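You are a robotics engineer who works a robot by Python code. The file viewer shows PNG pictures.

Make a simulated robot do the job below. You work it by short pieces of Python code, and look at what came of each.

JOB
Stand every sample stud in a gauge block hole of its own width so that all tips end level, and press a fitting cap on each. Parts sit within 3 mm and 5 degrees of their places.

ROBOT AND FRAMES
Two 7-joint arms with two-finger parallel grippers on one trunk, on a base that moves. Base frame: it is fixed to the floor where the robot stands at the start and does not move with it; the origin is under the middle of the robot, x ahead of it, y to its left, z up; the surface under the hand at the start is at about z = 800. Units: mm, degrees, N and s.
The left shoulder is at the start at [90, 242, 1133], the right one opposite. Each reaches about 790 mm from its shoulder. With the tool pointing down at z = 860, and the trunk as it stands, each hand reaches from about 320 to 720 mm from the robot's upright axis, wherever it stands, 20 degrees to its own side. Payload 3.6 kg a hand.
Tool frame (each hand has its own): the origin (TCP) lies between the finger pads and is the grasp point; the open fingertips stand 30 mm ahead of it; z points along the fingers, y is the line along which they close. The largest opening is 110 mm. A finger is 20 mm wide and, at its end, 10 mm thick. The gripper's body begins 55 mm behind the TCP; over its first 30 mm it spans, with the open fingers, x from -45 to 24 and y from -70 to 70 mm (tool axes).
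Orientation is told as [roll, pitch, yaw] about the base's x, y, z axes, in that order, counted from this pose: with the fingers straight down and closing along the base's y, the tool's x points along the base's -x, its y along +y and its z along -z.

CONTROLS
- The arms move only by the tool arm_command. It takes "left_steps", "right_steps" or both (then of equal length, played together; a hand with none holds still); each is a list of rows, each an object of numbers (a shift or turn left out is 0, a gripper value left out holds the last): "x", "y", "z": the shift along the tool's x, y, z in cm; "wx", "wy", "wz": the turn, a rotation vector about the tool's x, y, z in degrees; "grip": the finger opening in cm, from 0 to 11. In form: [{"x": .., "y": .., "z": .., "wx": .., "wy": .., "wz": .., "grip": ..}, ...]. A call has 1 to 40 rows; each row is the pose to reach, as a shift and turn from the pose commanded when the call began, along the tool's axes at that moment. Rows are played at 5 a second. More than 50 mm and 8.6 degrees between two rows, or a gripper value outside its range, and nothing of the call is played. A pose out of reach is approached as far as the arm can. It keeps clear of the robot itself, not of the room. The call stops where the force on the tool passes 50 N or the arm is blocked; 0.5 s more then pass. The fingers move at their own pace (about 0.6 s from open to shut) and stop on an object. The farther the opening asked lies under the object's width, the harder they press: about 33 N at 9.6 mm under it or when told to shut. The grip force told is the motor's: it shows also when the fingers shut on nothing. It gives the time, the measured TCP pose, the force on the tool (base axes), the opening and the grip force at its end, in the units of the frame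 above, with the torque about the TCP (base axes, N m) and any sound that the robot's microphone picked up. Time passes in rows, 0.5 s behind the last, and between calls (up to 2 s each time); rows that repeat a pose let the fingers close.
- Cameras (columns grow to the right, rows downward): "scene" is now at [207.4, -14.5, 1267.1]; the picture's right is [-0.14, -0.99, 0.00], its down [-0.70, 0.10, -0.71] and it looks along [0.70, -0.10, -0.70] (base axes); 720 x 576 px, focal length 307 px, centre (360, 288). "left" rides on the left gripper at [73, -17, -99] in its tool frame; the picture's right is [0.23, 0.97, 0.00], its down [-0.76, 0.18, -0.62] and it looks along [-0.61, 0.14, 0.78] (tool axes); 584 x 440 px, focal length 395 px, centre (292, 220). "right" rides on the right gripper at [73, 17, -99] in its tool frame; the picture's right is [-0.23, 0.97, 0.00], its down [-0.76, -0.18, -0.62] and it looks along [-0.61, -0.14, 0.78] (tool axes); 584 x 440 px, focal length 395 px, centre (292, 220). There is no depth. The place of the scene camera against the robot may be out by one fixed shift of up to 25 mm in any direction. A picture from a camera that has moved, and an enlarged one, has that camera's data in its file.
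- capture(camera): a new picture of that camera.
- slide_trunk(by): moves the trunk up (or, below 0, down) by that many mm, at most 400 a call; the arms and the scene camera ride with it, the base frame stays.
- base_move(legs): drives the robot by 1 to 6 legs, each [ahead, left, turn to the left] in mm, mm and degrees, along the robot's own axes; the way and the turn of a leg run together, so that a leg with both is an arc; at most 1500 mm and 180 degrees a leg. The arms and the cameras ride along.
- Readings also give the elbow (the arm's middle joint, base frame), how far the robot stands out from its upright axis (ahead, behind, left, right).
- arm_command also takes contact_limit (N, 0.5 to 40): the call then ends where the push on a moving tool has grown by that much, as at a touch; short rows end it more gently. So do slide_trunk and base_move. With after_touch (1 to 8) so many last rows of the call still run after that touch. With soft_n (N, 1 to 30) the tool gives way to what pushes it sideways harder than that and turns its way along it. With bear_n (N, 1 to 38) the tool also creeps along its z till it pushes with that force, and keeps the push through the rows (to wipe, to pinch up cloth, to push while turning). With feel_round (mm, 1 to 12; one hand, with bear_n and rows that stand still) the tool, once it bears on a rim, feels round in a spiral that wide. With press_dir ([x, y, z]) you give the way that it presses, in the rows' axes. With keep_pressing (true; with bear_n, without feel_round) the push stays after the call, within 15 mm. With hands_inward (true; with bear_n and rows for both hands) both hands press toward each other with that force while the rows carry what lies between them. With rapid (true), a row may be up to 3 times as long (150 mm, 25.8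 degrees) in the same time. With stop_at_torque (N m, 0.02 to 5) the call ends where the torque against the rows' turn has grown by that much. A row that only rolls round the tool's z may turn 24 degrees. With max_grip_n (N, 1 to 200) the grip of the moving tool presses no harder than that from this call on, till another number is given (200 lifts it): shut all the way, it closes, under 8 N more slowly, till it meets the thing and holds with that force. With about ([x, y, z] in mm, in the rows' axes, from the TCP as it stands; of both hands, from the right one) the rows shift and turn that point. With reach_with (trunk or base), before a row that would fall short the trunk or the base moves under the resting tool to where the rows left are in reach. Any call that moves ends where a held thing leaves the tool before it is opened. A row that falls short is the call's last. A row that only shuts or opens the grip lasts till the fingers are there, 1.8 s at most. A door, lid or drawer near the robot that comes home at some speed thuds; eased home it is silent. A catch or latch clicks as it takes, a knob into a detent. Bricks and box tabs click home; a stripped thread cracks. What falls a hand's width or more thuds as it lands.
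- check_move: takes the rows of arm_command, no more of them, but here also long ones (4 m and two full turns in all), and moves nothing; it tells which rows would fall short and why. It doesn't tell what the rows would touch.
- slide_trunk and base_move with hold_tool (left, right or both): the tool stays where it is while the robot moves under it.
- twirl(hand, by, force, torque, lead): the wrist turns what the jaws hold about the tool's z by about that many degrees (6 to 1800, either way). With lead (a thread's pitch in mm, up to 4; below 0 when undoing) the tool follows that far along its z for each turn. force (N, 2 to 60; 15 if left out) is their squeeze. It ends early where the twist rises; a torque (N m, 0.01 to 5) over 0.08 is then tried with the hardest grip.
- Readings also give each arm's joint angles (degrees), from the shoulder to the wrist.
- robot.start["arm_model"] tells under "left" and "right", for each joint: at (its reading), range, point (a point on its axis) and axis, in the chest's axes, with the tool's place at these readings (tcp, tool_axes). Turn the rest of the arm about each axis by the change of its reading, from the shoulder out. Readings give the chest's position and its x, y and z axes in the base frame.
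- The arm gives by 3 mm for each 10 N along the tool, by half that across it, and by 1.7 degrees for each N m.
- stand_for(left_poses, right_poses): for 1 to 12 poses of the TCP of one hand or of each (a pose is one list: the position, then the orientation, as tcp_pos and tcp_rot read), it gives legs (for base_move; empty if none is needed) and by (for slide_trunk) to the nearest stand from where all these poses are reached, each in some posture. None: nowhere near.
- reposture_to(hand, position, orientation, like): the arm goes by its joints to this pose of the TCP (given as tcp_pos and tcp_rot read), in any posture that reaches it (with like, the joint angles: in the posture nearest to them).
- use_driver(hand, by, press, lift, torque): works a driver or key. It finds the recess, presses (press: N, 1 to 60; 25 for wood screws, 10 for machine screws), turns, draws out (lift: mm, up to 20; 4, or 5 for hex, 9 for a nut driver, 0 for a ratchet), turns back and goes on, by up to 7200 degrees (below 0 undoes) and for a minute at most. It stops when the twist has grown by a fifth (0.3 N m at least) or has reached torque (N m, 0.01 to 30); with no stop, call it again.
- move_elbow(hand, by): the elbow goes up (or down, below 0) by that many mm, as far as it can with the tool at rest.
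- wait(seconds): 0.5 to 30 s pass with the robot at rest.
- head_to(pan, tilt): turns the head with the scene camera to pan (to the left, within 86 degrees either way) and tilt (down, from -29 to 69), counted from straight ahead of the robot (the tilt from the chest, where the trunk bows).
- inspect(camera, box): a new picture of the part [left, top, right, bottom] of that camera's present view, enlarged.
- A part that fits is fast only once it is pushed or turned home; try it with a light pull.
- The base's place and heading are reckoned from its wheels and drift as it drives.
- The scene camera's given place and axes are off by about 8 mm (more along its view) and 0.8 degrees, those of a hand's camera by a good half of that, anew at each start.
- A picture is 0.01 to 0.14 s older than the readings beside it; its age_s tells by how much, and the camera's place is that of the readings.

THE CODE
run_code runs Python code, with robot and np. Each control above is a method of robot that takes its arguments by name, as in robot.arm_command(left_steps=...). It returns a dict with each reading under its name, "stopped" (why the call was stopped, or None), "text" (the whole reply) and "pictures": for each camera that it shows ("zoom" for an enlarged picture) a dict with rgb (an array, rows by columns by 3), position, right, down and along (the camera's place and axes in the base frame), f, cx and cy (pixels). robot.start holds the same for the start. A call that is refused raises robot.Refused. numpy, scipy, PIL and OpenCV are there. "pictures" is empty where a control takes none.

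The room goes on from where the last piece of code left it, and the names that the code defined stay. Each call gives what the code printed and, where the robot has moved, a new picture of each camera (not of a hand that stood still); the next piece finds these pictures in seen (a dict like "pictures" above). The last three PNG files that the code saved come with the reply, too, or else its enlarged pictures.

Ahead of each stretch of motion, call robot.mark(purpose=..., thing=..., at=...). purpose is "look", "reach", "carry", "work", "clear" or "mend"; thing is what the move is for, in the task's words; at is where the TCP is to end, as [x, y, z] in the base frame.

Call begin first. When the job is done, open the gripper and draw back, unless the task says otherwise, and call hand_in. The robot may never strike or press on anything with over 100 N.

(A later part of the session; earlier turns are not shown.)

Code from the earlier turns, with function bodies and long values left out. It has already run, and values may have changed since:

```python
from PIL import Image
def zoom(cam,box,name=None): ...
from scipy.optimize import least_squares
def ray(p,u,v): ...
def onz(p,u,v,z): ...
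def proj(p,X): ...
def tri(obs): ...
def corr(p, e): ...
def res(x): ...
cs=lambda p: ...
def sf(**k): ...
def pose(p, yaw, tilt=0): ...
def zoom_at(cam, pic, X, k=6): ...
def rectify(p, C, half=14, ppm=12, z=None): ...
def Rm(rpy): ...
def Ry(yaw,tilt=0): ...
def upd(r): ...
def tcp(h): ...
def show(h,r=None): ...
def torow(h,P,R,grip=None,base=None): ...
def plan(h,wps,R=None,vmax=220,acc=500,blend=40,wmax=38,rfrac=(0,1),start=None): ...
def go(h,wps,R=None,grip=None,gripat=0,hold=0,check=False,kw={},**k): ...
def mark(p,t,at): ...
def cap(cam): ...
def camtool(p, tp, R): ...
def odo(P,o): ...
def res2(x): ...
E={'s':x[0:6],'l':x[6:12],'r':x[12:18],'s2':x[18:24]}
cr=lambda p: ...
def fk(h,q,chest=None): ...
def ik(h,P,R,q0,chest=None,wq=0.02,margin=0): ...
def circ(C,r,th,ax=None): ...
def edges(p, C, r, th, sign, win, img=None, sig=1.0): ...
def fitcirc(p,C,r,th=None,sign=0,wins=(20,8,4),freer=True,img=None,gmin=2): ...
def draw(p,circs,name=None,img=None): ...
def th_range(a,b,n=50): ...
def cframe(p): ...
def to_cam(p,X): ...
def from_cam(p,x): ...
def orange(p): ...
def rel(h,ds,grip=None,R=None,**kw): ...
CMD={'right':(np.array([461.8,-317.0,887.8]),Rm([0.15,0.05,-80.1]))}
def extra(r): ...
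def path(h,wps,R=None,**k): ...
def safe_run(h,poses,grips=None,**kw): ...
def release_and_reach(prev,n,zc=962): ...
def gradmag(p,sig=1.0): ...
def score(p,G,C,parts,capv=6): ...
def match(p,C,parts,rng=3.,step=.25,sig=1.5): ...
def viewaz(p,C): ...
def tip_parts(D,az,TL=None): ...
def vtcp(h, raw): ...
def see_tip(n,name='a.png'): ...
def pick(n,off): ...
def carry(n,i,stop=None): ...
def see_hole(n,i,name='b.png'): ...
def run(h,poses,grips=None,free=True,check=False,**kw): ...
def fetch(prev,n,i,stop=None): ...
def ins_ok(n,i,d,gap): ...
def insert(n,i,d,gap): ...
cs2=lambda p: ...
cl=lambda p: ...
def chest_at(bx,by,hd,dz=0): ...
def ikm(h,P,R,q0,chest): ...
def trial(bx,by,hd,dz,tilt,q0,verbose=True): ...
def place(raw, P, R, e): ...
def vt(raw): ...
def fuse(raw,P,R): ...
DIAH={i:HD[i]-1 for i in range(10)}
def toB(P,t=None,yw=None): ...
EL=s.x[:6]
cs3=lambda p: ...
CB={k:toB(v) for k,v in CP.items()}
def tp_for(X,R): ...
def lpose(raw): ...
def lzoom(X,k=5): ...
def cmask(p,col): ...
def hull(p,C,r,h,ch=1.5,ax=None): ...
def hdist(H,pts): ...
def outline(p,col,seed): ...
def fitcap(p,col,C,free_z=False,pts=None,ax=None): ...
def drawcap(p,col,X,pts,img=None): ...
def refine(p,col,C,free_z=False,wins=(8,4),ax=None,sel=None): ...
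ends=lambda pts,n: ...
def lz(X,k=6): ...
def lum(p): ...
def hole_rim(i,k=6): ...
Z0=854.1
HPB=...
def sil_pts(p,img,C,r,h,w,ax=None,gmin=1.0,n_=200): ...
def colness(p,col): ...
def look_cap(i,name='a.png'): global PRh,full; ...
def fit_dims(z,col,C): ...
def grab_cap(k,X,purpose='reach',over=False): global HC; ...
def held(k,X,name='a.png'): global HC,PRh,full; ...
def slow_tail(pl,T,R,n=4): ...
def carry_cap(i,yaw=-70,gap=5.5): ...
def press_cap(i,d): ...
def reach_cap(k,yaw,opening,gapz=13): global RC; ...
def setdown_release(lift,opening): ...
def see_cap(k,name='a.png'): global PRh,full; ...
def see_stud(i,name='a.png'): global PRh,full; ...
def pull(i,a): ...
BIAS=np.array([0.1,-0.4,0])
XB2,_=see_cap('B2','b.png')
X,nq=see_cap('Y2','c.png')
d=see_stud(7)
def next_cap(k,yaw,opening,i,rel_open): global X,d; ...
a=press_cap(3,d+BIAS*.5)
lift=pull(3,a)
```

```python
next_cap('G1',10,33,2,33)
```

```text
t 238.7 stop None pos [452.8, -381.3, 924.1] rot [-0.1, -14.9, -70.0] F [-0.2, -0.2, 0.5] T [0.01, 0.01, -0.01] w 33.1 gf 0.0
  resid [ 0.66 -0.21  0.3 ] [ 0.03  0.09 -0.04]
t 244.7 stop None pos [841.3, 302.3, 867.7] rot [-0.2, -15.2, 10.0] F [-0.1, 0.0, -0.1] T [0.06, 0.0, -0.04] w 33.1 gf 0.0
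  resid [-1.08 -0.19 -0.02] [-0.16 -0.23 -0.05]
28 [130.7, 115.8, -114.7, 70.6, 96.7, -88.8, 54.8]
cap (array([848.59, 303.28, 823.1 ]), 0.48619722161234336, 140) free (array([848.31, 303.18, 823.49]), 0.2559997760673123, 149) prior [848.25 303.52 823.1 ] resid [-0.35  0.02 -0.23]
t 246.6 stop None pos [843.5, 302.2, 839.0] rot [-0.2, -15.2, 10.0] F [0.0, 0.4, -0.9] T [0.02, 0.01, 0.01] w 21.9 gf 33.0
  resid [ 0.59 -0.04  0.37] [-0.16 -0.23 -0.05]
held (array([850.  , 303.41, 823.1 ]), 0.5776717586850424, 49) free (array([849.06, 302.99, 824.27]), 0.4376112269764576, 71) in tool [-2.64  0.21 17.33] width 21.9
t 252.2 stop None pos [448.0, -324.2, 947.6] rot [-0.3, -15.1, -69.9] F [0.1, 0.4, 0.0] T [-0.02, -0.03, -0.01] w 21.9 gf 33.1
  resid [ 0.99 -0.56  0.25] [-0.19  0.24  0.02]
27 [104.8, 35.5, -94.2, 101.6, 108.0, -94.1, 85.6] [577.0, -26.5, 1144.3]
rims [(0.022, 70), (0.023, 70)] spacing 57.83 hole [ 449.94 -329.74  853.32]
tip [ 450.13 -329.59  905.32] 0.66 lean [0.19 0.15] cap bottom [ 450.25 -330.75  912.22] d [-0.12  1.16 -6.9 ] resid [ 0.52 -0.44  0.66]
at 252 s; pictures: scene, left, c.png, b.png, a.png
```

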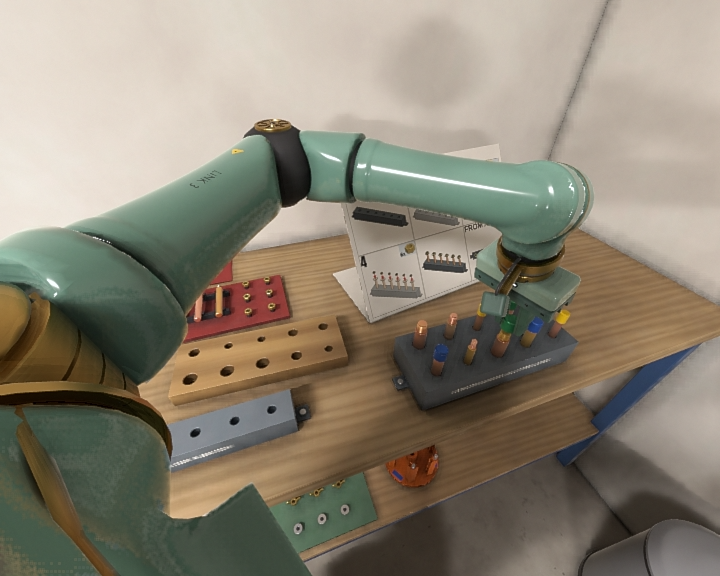

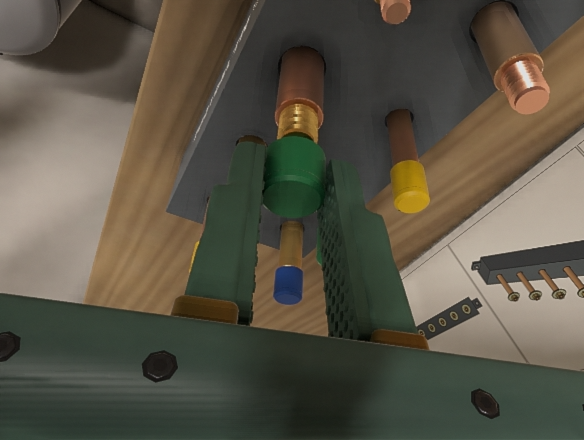

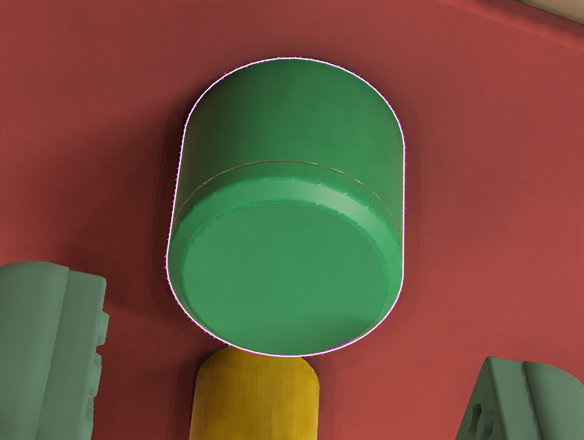

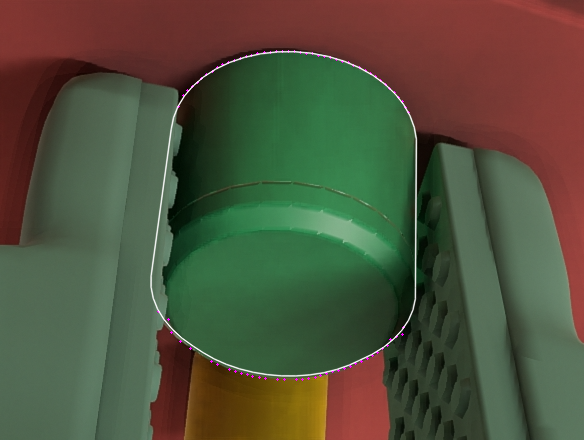

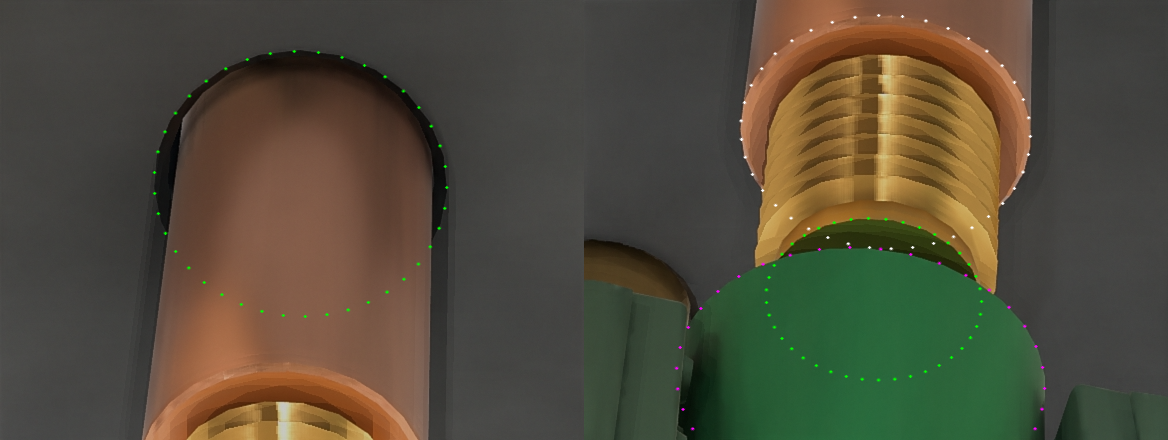

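```python
a=press_cap(2,d+BIAS); lift=pull(2,a)
```

```text
t 253.5 stop None pos [447.3, -324.5, 938.0] rot [-0.3, -15.2, -69.9] F [-0.4, -1.6, 1.0] T [0.0, -0.01, -0.03] w 21.9 gf 32.9
  resid [ 0.06 -1.34  0.29] [-0.25  0.16  0.02]
  entered 3.647518097910279
t 255.1 stop None pos [447.3, -324.0, 924.7] rot [0.2, -15.5, -70.0] F [2.5, -0.7, 20.5] T [-0.06, -0.07, 0.02] w 21.9 gf 32.6
  >> ['heard: snap']
  cmd reset
  seated 16.456037943323736
t 256.1 stop None pos [447.6, -324.4, 928.1] rot [0.0, -15.1, -70.1] F [-0.2, -1.2, -2.8] T [-0.15, 0.01, -0.02] w 21.9 gf 32.9
  resid [ 0.36 -1.24 -0.41] [-0.06 -0.08 -0.1 ]
fused [ 447.4  -323.58  928.19]
  lifted 3.318000879400188
at 256 s; pictures: scene, left, b.png
```

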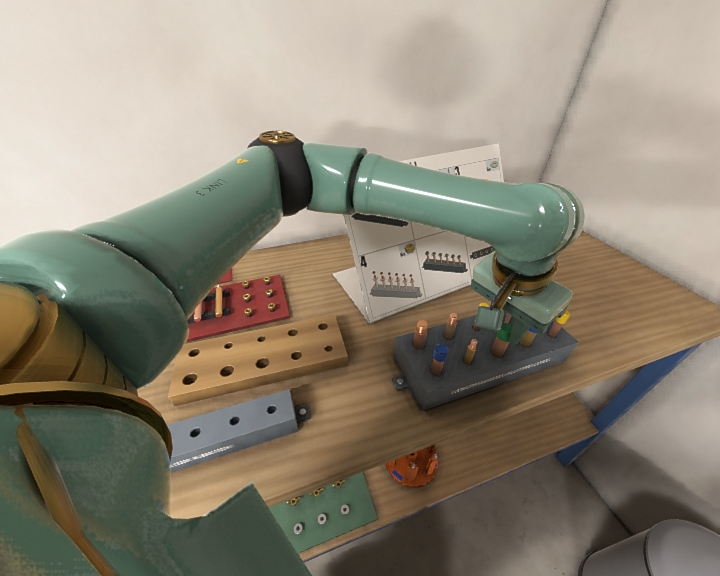

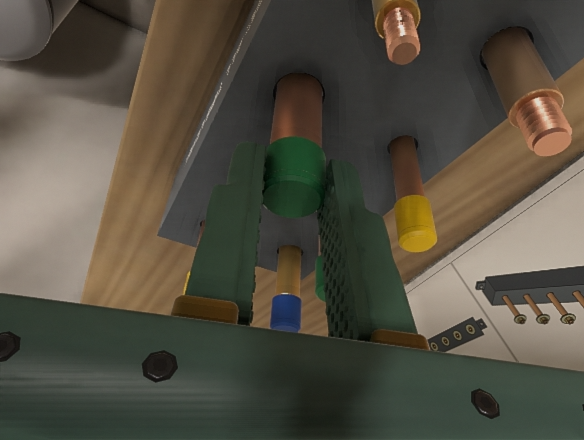

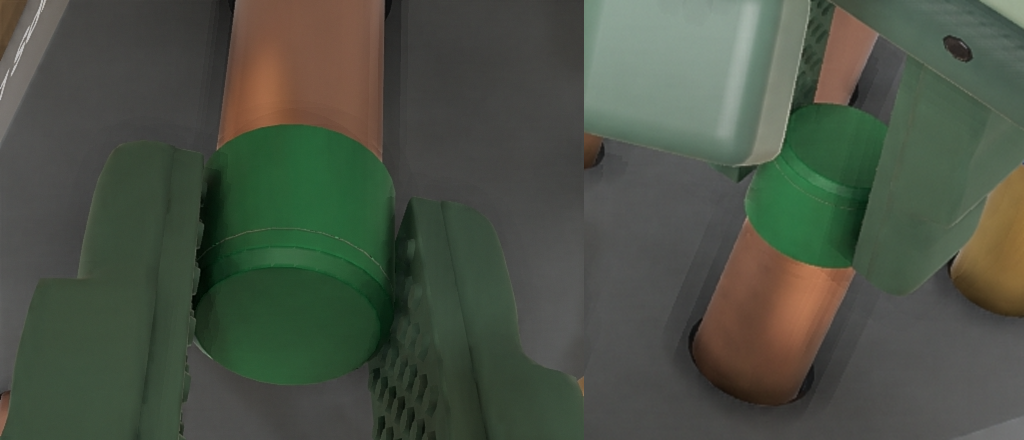

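```python
next_cap('Y1',8,24.5,1,33)
```

```text
t 257.0 stop None pos [448.1, -325.5, 924.6] rot [0.1, -15.0, -70.1] F [0.9, 0.4, 0.2] T [-0.03, 0.02, 0.02] w 33.1 gf 0.0
  resid [ 0.86 -2.34  0.49] [ 0.07 -0.14 -0.08]
t 262.7 stop None pos [876.7, 312.3, 868.4] rot [0.2, -15.2, 7.9] F [-0.3, -1.0, -0.3] T [-0.01, 0.0, 0.01] w 24.1 gf 0.1
  resid [-0.01 -0.99  0.68] [ 0.22 -0.17 -0.05]
27 [136.3, 108.5, -121.4, 55.2, 99.7, -84.8, 43.4]
cap (array([883.2 , 313.18, 823.1 ]), 0.26307811112053514, 151) free (array([882.89, 313.07, 823.48]), 0.24521029807488048, 152) prior [882.6  314.12 823.1 ] resid [-0.03 -0.59  0.21]
t 264.5 stop None pos [877.8, 311.9, 839.8] rot [0.2, -15.3, 7.9] F [-0.3, -0.6, 0.0] T [-0.02, -0.02, -0.02] w 14.3 gf 32.9
  resid [ 0.48 -0.74  1.39] [ 0.23 -0.27 -0.05]
held (array([883.85, 312.89, 823.1 ]), 0.560024027685472, 53) free (array([884.1 , 313.  , 822.86]), 0.4409948874195777, 57) in tool [-2.15 -0.12 17.32] width 14.3
t 270.1 stop None pos [444.0, -266.1, 948.6] rot [0.2, -15.1, -70.1] F [-0.1, 0.4, 0.4] T [-0.02, -0.01, -0.01] w 14.3 gf 33.0
  resid [ 0.76 -0.08  1.13] [-0.03 -0.22 -0.05]
27 [107.1, 43.7, -97.6, 115.6, 106.7, -93.2, 91.3] [591.9, 14.5, 1155.1]
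rims [(0.021, 70), (0.026, 70)] spacing 57.65 hole [ 445.47 -271.71  852.79]
tip [ 445.73 -271.71  904.79] 0.73 lean [0.26 0.  ] cap bottom [ 445.83 -272.07  911.99] d [-0.1   0.36 -7.2 ] resid [0.29 0.16 0.25]
at 270 s; pictures: scene, left, c.png, b.png, a.png
```

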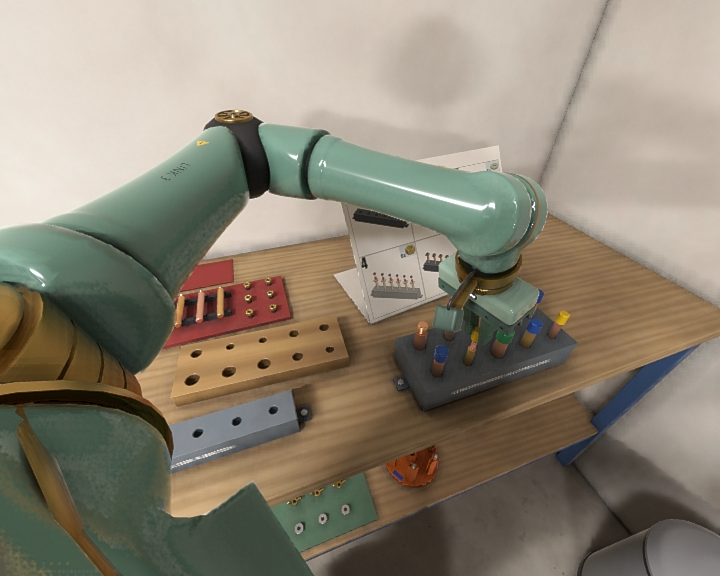

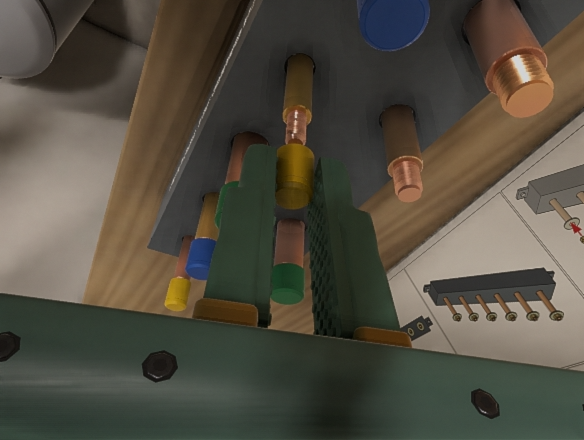

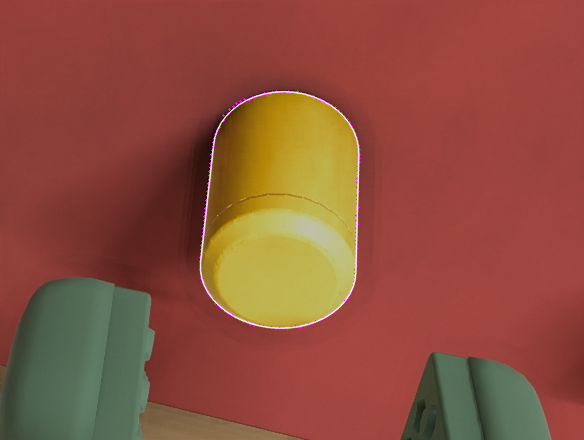

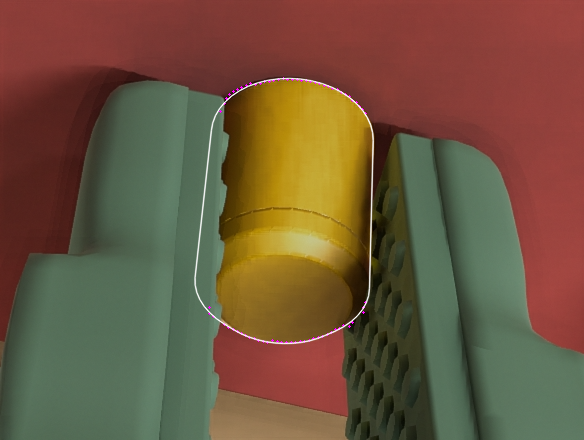

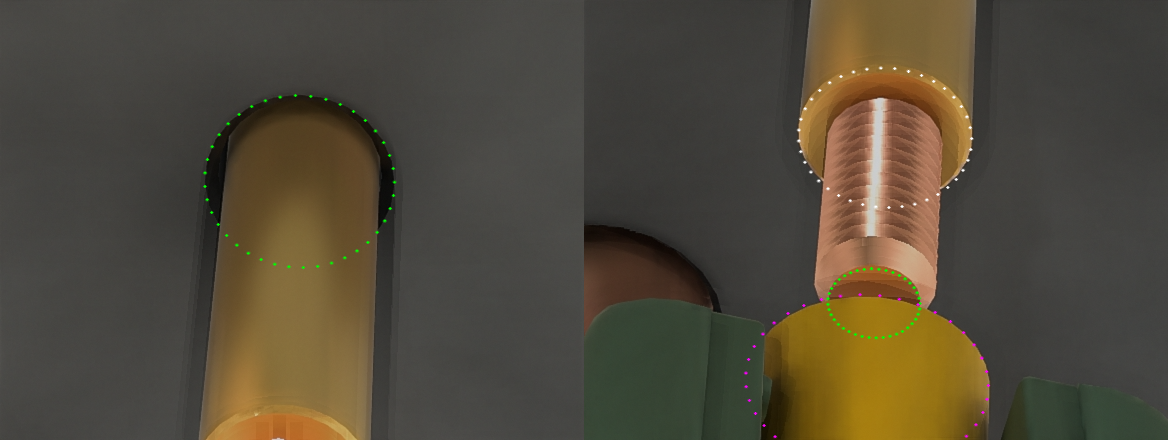

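```python
a=press_cap(1,d); lift=pull(1,a)
```

```text
t 271.4 stop None pos [444.0, -267.1, 937.8] rot [0.2, -15.1, -70.1] F [0.4, -0.5, -0.7] T [0.01, 0.05, 0.04] w 14.3 gf 33.8
  resid [ 0.74 -1.48  0.1 ] [-0.02 -0.17 -0.04]
  entered 2.5306217158428126
t 273.3 stop None pos [443.0, -266.5, 925.8] rot [0.2, -15.8, -70.2] F [0.7, 1.0, 20.6] T [-0.07, -0.11, -0.05] w 14.3 gf 33.0
  >> ['heard: snap']
  cmd reset
  seated 15.335169418678674
t 274.2 stop None pos [444.2, -267.5, 928.8] rot [0.1, -15.1, -70.1] F [-0.3, 0.2, 0.0] T [-0.06, 0.01, 0.0] w 14.3 gf 33.1
  resid [ 0.94 -1.88 -0.42] [-0.06 -0.08 -0.06]
fused [ 443.67 -266.36  929.4 ]
  lifted 4.075928667090693
at 274 s; pictures: scene, left, b.png
```

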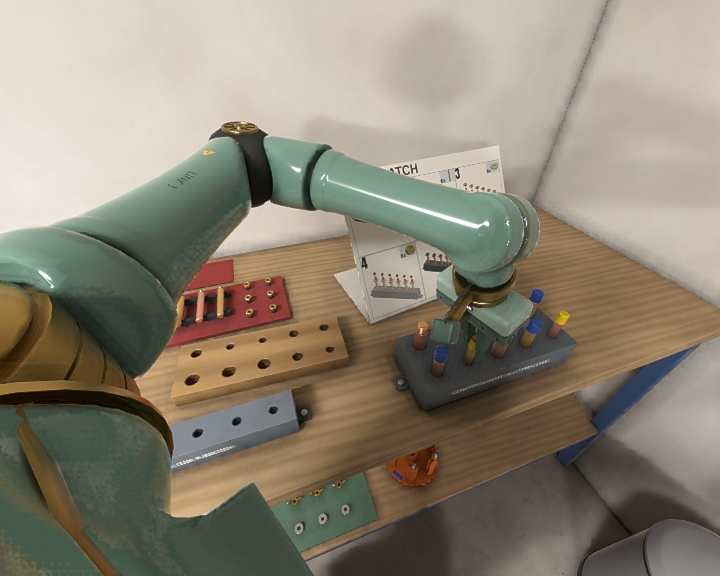

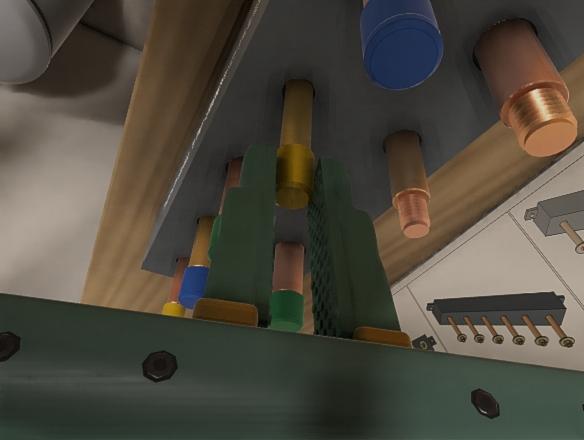

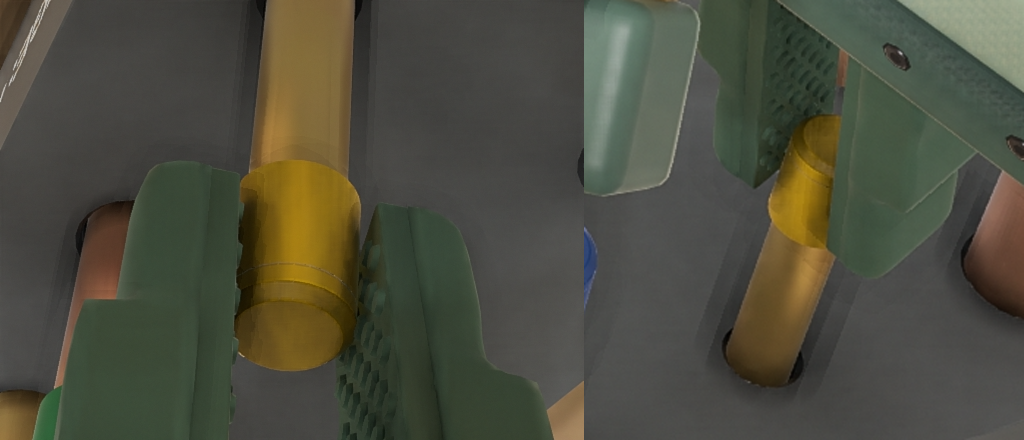

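```python
next_cap('B0',16,29,6,29)
```

```text
t 275.1 stop None pos [443.8, -266.0, 925.1] rot [0.1, -15.1, -70.1] F [-0.2, 0.4, 0.8] T [0.0, 0.03, -0.01] w 29.2 gf 0.0
  resid [ 0.54 -0.38  0.28] [-0.06 -0.08 -0.06]
t 280.8 stop None pos [867.6, 370.9, 867.5] rot [0.0, -15.2, 16.1] F [0.2, 0.1, 0.7] T [0.01, -0.02, -0.01] w 29.2 gf 0.1
  resid [ 0.04  1.03 -0.22] [ 0.06 -0.19  0.1 ]
27 [142.1, 112.0, -117.0, 49.0, 93.5, -89.0, 43.5]
cap (array([876.5 , 371.96, 823.1 ]), 0.7348732380545329, 116) free (array([876.05, 371.75, 823.74]), 0.2608707525574232, 129) prior [873.28 371.51 823.1 ] resid [-0.28  0.08 -0.29]
t 282.7 stop None pos [871.8, 369.8, 837.1] rot [0.0, -15.0, 16.2] F [-0.6, 0.2, -1.0] T [-0.01, 0.01, -0.02] w 18.3 gf 32.1
  resid [ 0.89 -0.48 -1.56] [-0.  -0.   0.2]
held (array([877.92, 372.17, 823.1 ]), 0.28883808340351713, 59) free (array([877.7 , 372.  , 823.34]), 0.23549318349250825, 60) in tool [-3.22  0.17 16.5 ] width 18.3
t 288.3 stop None pos [500.4, -262.3, 946.9] rot [-0.1, -15.1, -69.7] F [0.3, -0.3, -0.5] T [-0.03, 0.02, 0.0] w 18.3 gf 32.4
  resid [-0.17 -1.31  0.49] [-0.13  0.06  0.27]
27 [111.4, 49.6, -102.6, 111.5, 107.7, -87.8, 79.2] [605.7, 46.5, 1162.8]
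rims [(0.02, 70), (0.017, 24)] spacing 57.95 hole [ 503.11 -268.08  853.67]
tip [ 503.18 -268.04  905.67] 0.71 lean [0.07 0.04] cap bottom [ 502.95 -268.82  911.63] d [ 0.23  0.78 -5.96] resid [-0.27 -0.66  0.02]
at 288 s; pictures: scene, left, c.png, b.png, a.png
```

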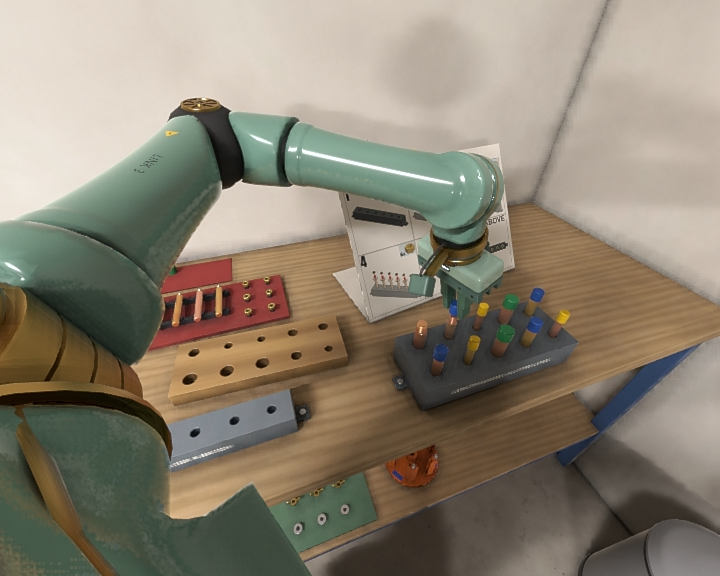

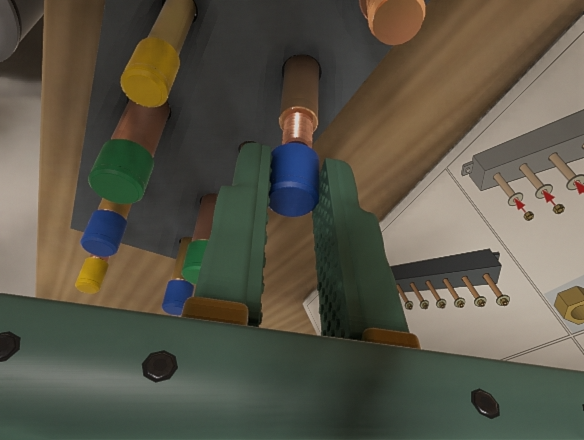

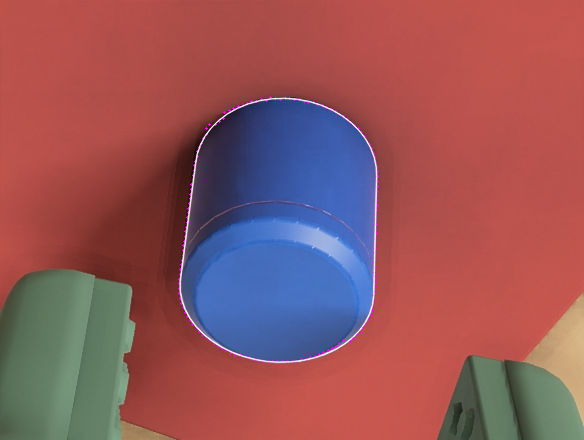

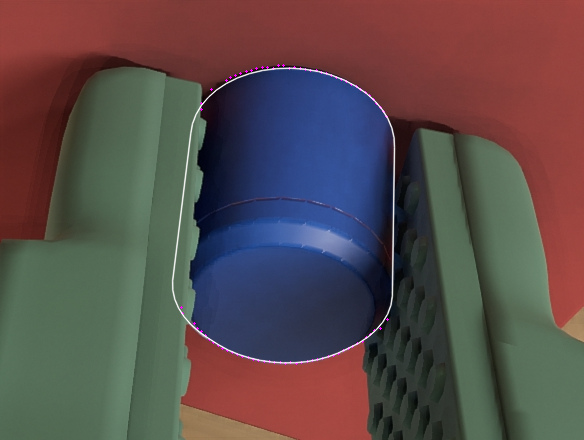

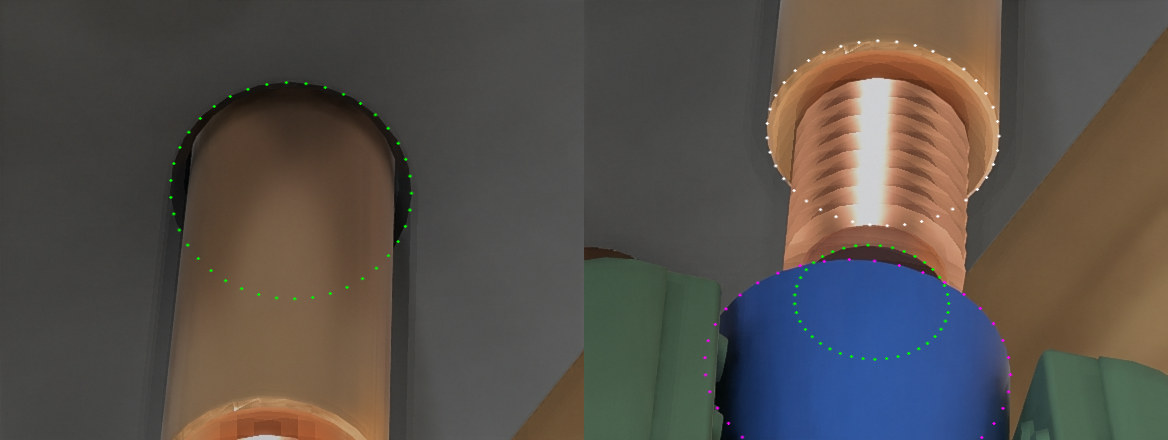

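```python
a=press_cap(6,d+BIAS*.5); lift=pull(6,a)
```

```text
t 289.5 stop None pos [502.0, -262.4, 938.4] rot [-0.1, -15.1, -69.7] F [0.8, -0.3, 0.0] T [-0.01, -0.02, 0.02] w 18.3 gf 33.0
  resid [ 1.44 -1.47  0.65] [-0.1   0.04  0.22]
  entered 1.9356386341419238
t 291.2 stop None pos [501.7, -260.6, 923.6] rot [0.1, -15.7, -69.8] F [0.5, 0.6, 18.1] T [-0.01, -0.07, -0.03] w 18.3 gf 32.3
  >> ['heard: snap']
  cmd reset
  seated 17.345218782461416
t 292.2 stop None pos [502.6, -261.5, 927.1] rot [-0.1, -15.2, -69.8] F [-0.8, -1.1, -1.6] T [-0.05, 0.01, -0.04] w 18.3 gf 32.0
  resid [ 2.04 -0.57  0.08] [-0.2   0.01  0.12]
fused [ 501.51 -261.06  927.37]
  lifted 4.320766650595715
at 292 s; pictures: scene, left, b.png
```

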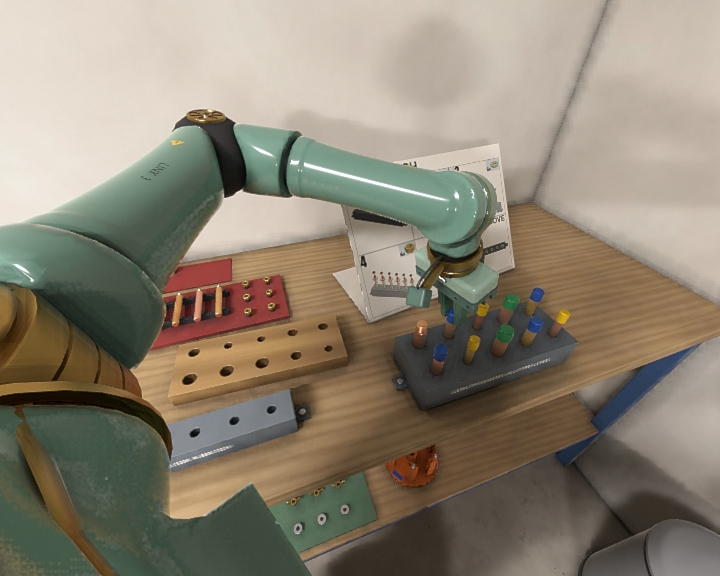

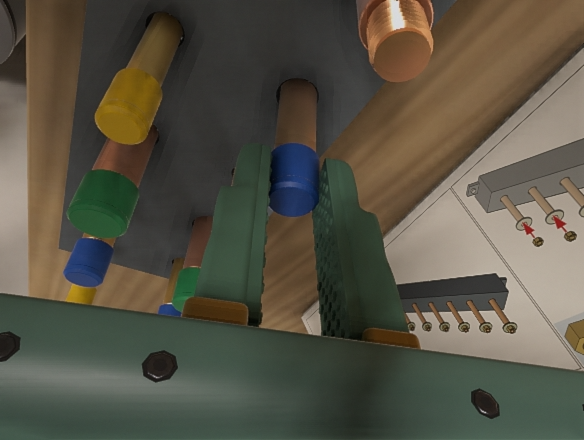

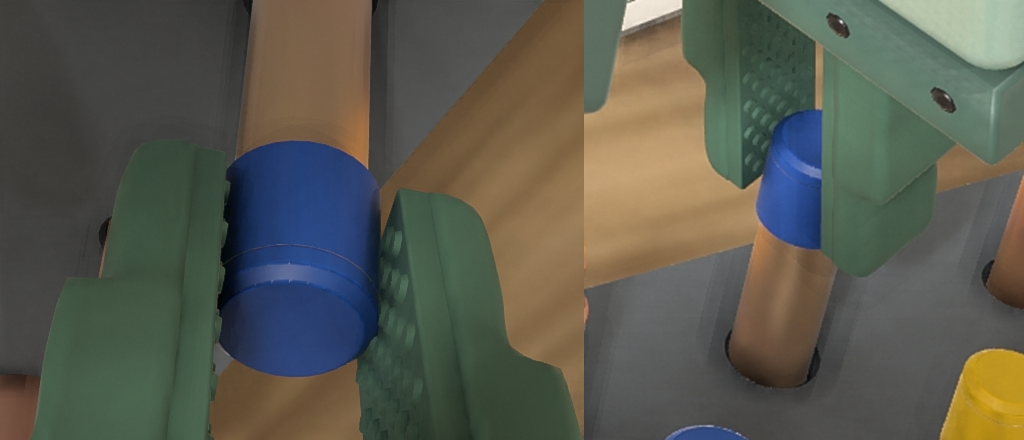

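```python
next_cap('G2',6,33,5,33)
```

```text
t 293.1 stop None pos [502.8, -260.9, 922.4] rot [-0.1, -15.2, -69.8] F [-0.3, 0.1, -0.7] T [0.01, 0.01, -0.02] w 33.0 gf 0.1
  resid [ 2.24  0.03 -0.22] [-0.2   0.01  0.12]
t 298.6 stop None pos [901.3, 269.6, 867.0] rot [0.0, -15.0, 5.7] F [-0.5, -0.4, -0.1] T [-0.03, -0.01, -0.01] w 33.0 gf 0.1
  resid [ 1.82 -1.29 -0.72] [-0.   0.  -0.3]
25 [127.4, 98.2, -127.6, 49.3, 111.6, -76.0, 40.3]
cap (array([906.28, 271.3 , 823.1 ]), 0.7885803842207793, 103) free (array([905.8 , 271.15, 823.78]), 0.4975745377105909, 135) prior [905.4  271.51 823.1 ] resid [ 0.61 -0.57 -0.27]
t 300.4 stop None pos [900.4, 271.7, 838.0] rot [0.0, -15.0, 6.3] F [0.6, -0.6, 0.4] T [0.01, 0.02, 0.0] w 22.2 gf 33.1
  resid [ 0.35  0.74 -0.65] [-0.   0.   0.3]
held (array([906.23, 272.41, 823.1 ]), 0.5246037746708936, 74) free (array([905.95, 272.3 , 823.4 ]), 0.21404802927342814, 80) in tool [-1.98  0.21 16.44] width 22.2
t 305.5 stop None pos [497.6, -205.6, 947.8] rot [0.0, -15.1, -69.7] F [-0.7, 0.0, -0.7] T [0.04, 0.02, 0.0] w 22.2 gf 32.6
  resid [ 0.97 -1.4   1.13] [-0.09 -0.03  0.3 ]
24 [102.4, 59.6, -91.4, 123.4, 107.2, -96.5, 84.3] [616.5, 97.7, 1135.1]
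rims [(0.02, 70), (0.02, 17)] spacing 58.23 hole [ 498.47 -209.54  854.48]
tip [ 498.77 -209.62  906.48] 0.65 lean [ 0.3  -0.07] cap bottom [ 499.38 -210.45  912.17] d [-0.6   0.84 -5.69] resid [ 0.23 -0.24  0.44]
at 306 s; pictures: scene, left, c.png, b.png, a.png
```

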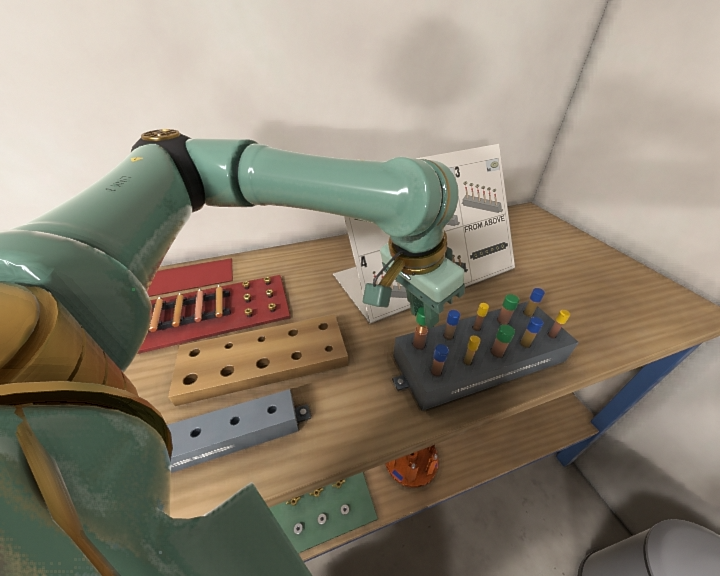

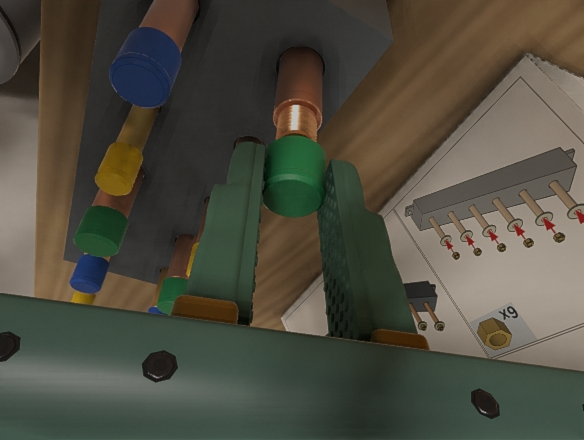

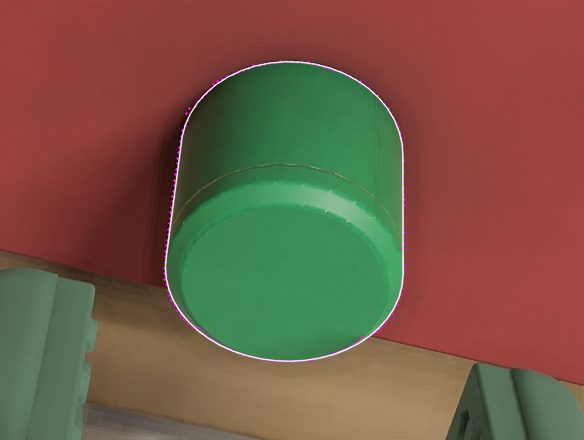

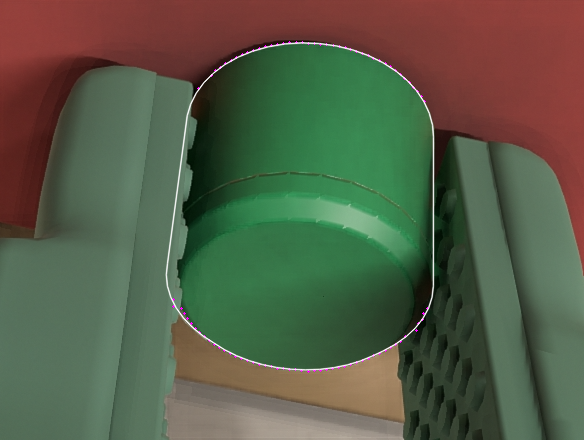

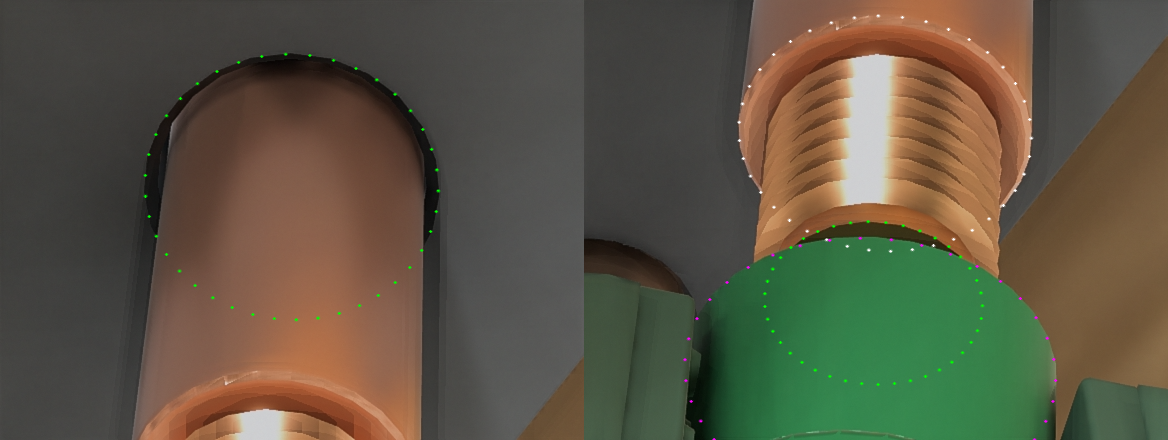

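```python
a=press_cap(5,d+BIAS*.5); lift=pull(5,a)
```

```text
t 306.8 stop None pos [495.6, -204.9, 938.4] rot [0.0, -15.2, -69.8] F [0.3, 0.0, 1.7] T [-0.03, -0.01, 0.01] w 22.2 gf 33.1
  resid [-0.62 -0.96 -0.  ] [-0.17 -0.06  0.14]
  entered 3.4171671441177978
t 308.5 stop None pos [496.9, -203.6, 925.4] rot [0.1, -15.7, -69.8] F [2.0, 0.0, 19.8] T [-0.07, -0.02, -0.02] w 22.2 gf 32.9
  >> ['heard: snap']
  cmd reset
  seated 16.442401178463342
t 309.6 stop None pos [498.3, -205.9, 927.3] rot [-0.1, -15.2, -69.8] F [-0.7, -1.4, -2.0] T [-0.06, 0.04, 0.01] w 22.2 gf 32.8
  resid [ 2.08 -1.96 -1.7 ] [-0.2   0.03  0.11]
fused [ 497.38 -204.69  927.82]
  lifted 2.025042569045695
at 310 s; pictures: scene, left, b.png
```

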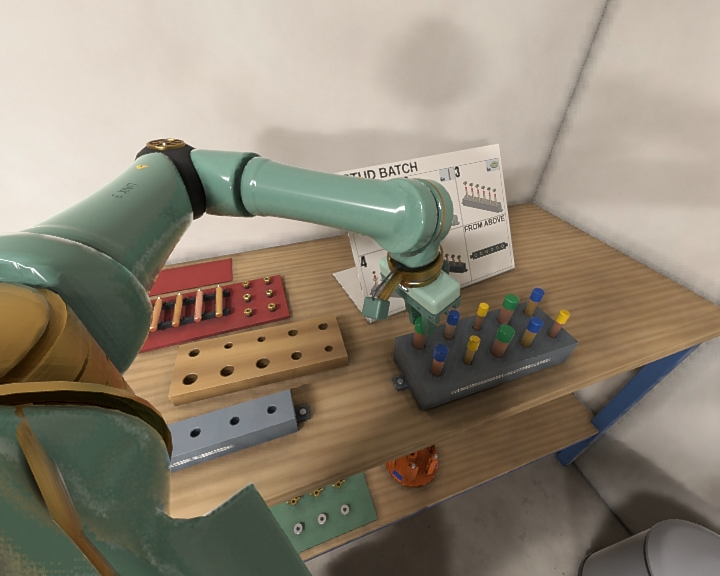

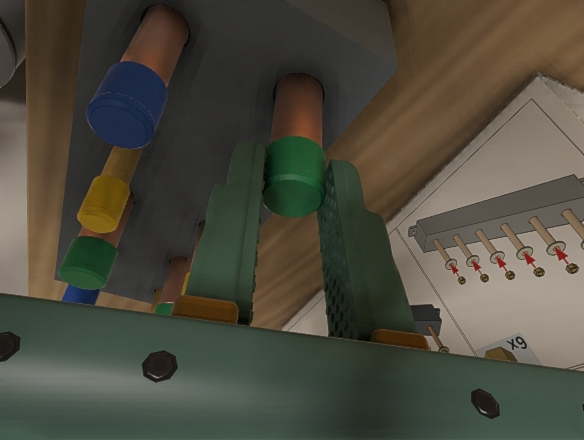

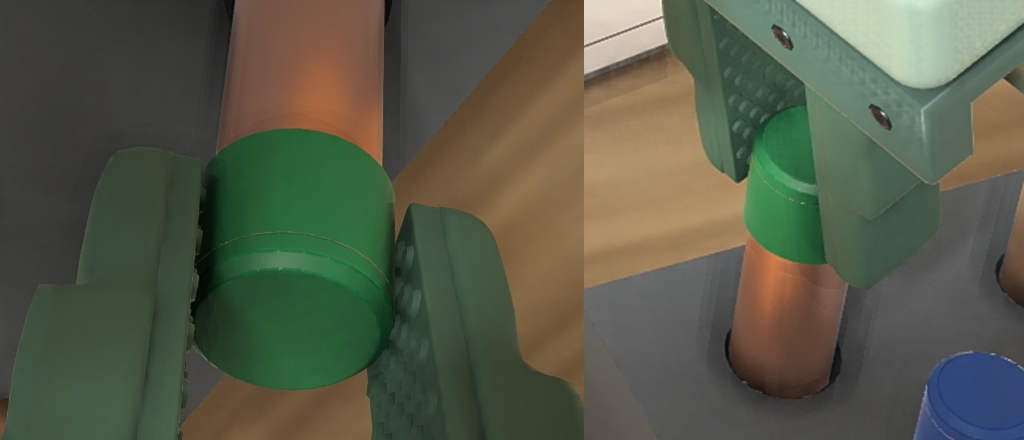

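```python
setdown_release(lift,35)
p,R=CMD['left']; Tq=np.array([440,-165,1110.])
mark('clear','cap (green)',Tq)
pl=path('left',[[p[0],p[1],1010],Tq],Ry(-65,4),blend=[45],vmax=200,acc=300,rfrac=(.3,1))
gs=[None]*len(pl); gs[4]=110
safe_run('left',pl,gs)
zf_=zoom('scene',[390,275,590,420],'a.png')
raw=cap('left'); PRh=lpose(raw); full=place(raw,*PRh,EL)
zl5=zoom('left',[100,30,400,300],'b.png')
```

```text
t 310.5 stop None pos [497.0, -203.9, 924.4] rot [-0.1, -15.2, -69.9] F [0.2, 0.7, -0.4] T [0.01, 0.02, 0.0] w 35.2 gf 0.0
  resid [ 0.78  0.04 -0.2 ] [-0.2   0.03  0.01]
t 312.7 stop None pos [440.5, -166.8, 1110.7] rot [-0.2, -4.1, -65.0] F [-0.7, 0.7, -0.1] T [0.02, 0.04, -0.02] w 110.2 gf 0.0
  resid [ 0.5 -1.8  0.7] [-0.17  0.14 -0.01]
at 313 s; pictures: scene, left, a.png, b.png
```

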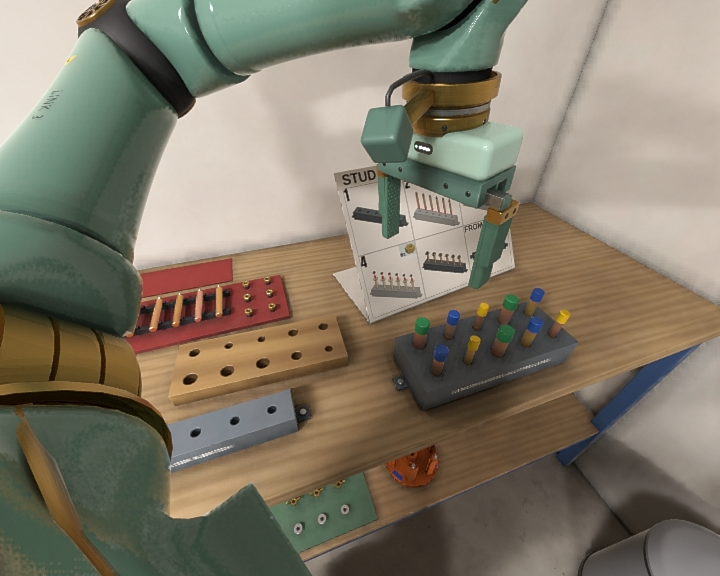

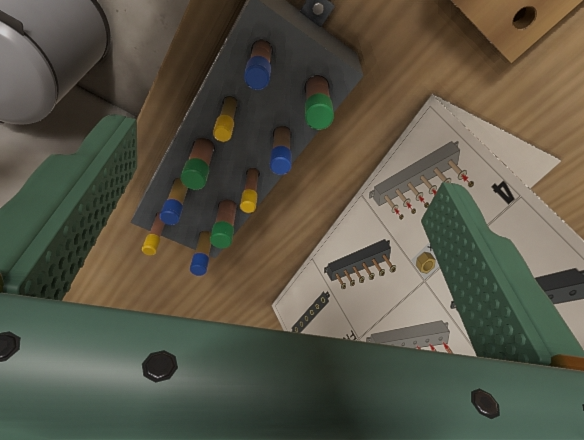

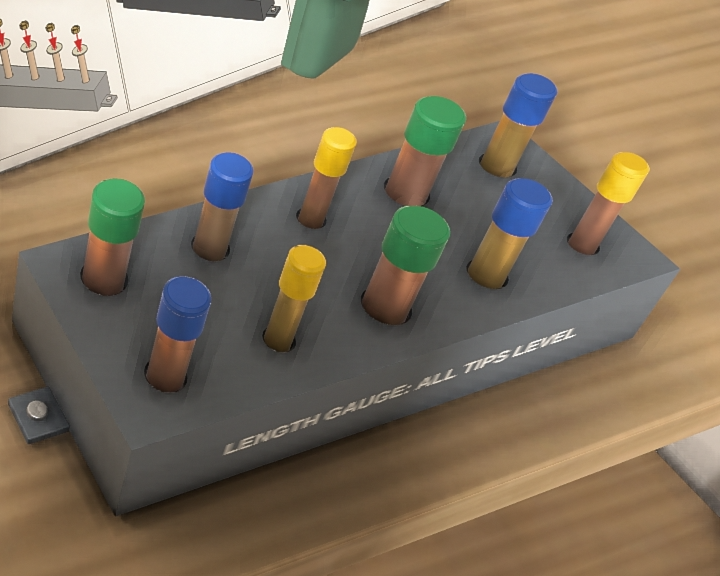

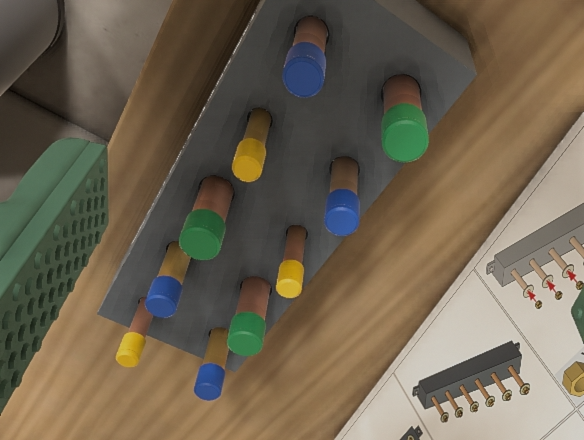

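```python
hF={5:(105,278),6:(211,246),7:(313,217),8:(408,190),9:(499,165),0:(166,375),1:(280,339),2:(387,305),3:(489,274),4:(584,243)}
tF={5:(119,194),6:(231,165),7:(338,137),8:(440,110),9:(536,85),0:(186,292),1:(306,257),2:(421,223),3:(528,191),4:(629,162)}
def f(x):
    q=corr(zf_,x[:6]); r=[]
    for i in range(10): r+=list(proj(q,np.r_[HPB[i],Z0])-hF[i])+list(proj(q,np.r_[HPB[i],x[6+i]])-tF[i])
    return np.r_[r,(x[:6]-E['s3'])/[8,8,8,.5,.5,.5]]
s=least_squares(f,np.r_[E['s3'],[910]*10]); print('cap tops above block',s.x[6:]-Z0,'rms px',np.sqrt((s.fun**2).mean()))
zo=zoom('scene',[130,240,360,424],'a.png')
```

```text
cap tops above block [55.97 55.14 55.33 55.13 54.29 57.14 56.15 55.69 55.67 55.16] rms px 0.56422806127911
at 313 s; pictures: a.png
```

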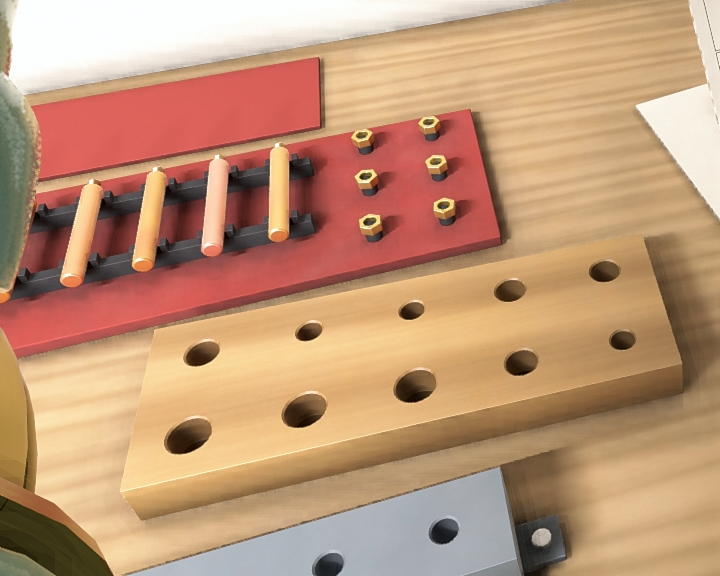

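```python
sfull=cs3(cap('scene')); col={12:'Y',16:'B',20:'G'}; rays={}
for i in range(10):
    c=col[DIAH[i]]; C=np.r_[HPB[i],Z0+55.8]
    zl=lz(C-[0,0,10],6); zs=corr(zoom_at('scene',sfull,C,6),s.x[:6])
    fl=refine(zl,c,C,False,wins=(14,7,3)); fs=refine(zs,c,C,False,wins=(6,3,2))
    hl=fitcirc(lz(np.r_[HPB[i],Z0],6),np.r_[HPB[i],Z0],DIAH[i]/2+1.35,th=th_range(viewaz(zl,C)+110,viewaz(zl,C)+250,50),sign=1,wins=(14,6,3),freer=False,gmin=.3) if i in (0,1,2,5,6,7) else None
    X,e=tri([(zl,*proj(zl,fl[0])),(zs,*proj(zs,fs[0]))]); rays[i]=X
    print(i,c,X,e,'n',fl[2],fs[2],'cap-vs-hole (hand cam)',(fl[0]-hl[0])[:2] if hl else '')
A=np.array([np.r_[HPB[i]-HPB[2],1] for i in range(10)]); z=np.array([rays[i][2] for i in range(10)]); co=np.linalg.lstsq(A,z,rcond=None)[0]; print('plane',co,'off plane',z-A@co)
```

```text
0 B [ 440.28 -214.32  910.88] [np.float64(0.3), np.float64(0.3)] n 155 148 cap-vs-hole (hand cam) [ 0.18 -0.54]
1 Y [ 444.88 -271.92  910.37] [np.float64(0.2), np.float64(0.2)] n 146 148 cap-vs-hole (hand cam) [ 0.39 -0.18]
2 G [ 449.18 -330.12  910.2 ] [np.float64(0.2), np.float64(0.2)] n 129 144 cap-vs-hole (hand cam) [ 0.34 -0.53]
3 B [ 453.42 -388.1   909.88] [np.float64(0.1), np.float64(0.1)] n 117 134 cap-vs-hole (hand cam) 
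4 Y [ 457.22 -445.39  910.26] [np.float64(0.0), np.float64(0.0)] n 65 72 cap-vs-hole (hand cam) 
5 G [ 497.75 -209.11  912.35] [np.float64(0.3), np.float64(0.3)] n 135 88 cap-vs-hole (hand cam) [ 0.45 -0.18]
6 B [ 502.2  -267.08  911.74] [np.float64(0.4), np.float64(0.4)] n 139 100 cap-vs-hole (hand cam) [ 0.41 -0.34]
7 Y [ 506.6  -325.38  911.32] [np.float64(0.3), np.float64(0.3)] n 138 84 cap-vs-hole (hand cam) [ 0.36 -0.88]
8 G [ 510.96 -383.43  910.82] [np.float64(0.4), np.float64(0.4)] n 114 97 cap-vs-hole (hand cam) 
9 B [ 515.53 -440.84  910.96] [np.float64(0.2), np.float64(0.2)] n 72 83 cap-vs-hole (hand cam) 
plane [  0.02   0.01 910.32] off plane [ 0.02 -0.22 -0.12 -0.17  0.49  0.37  0.03 -0.12 -0.35  0.07]
at 313 s; pictures: 640_zoom.png, 641_zoom.png, 642_zoom.png
```

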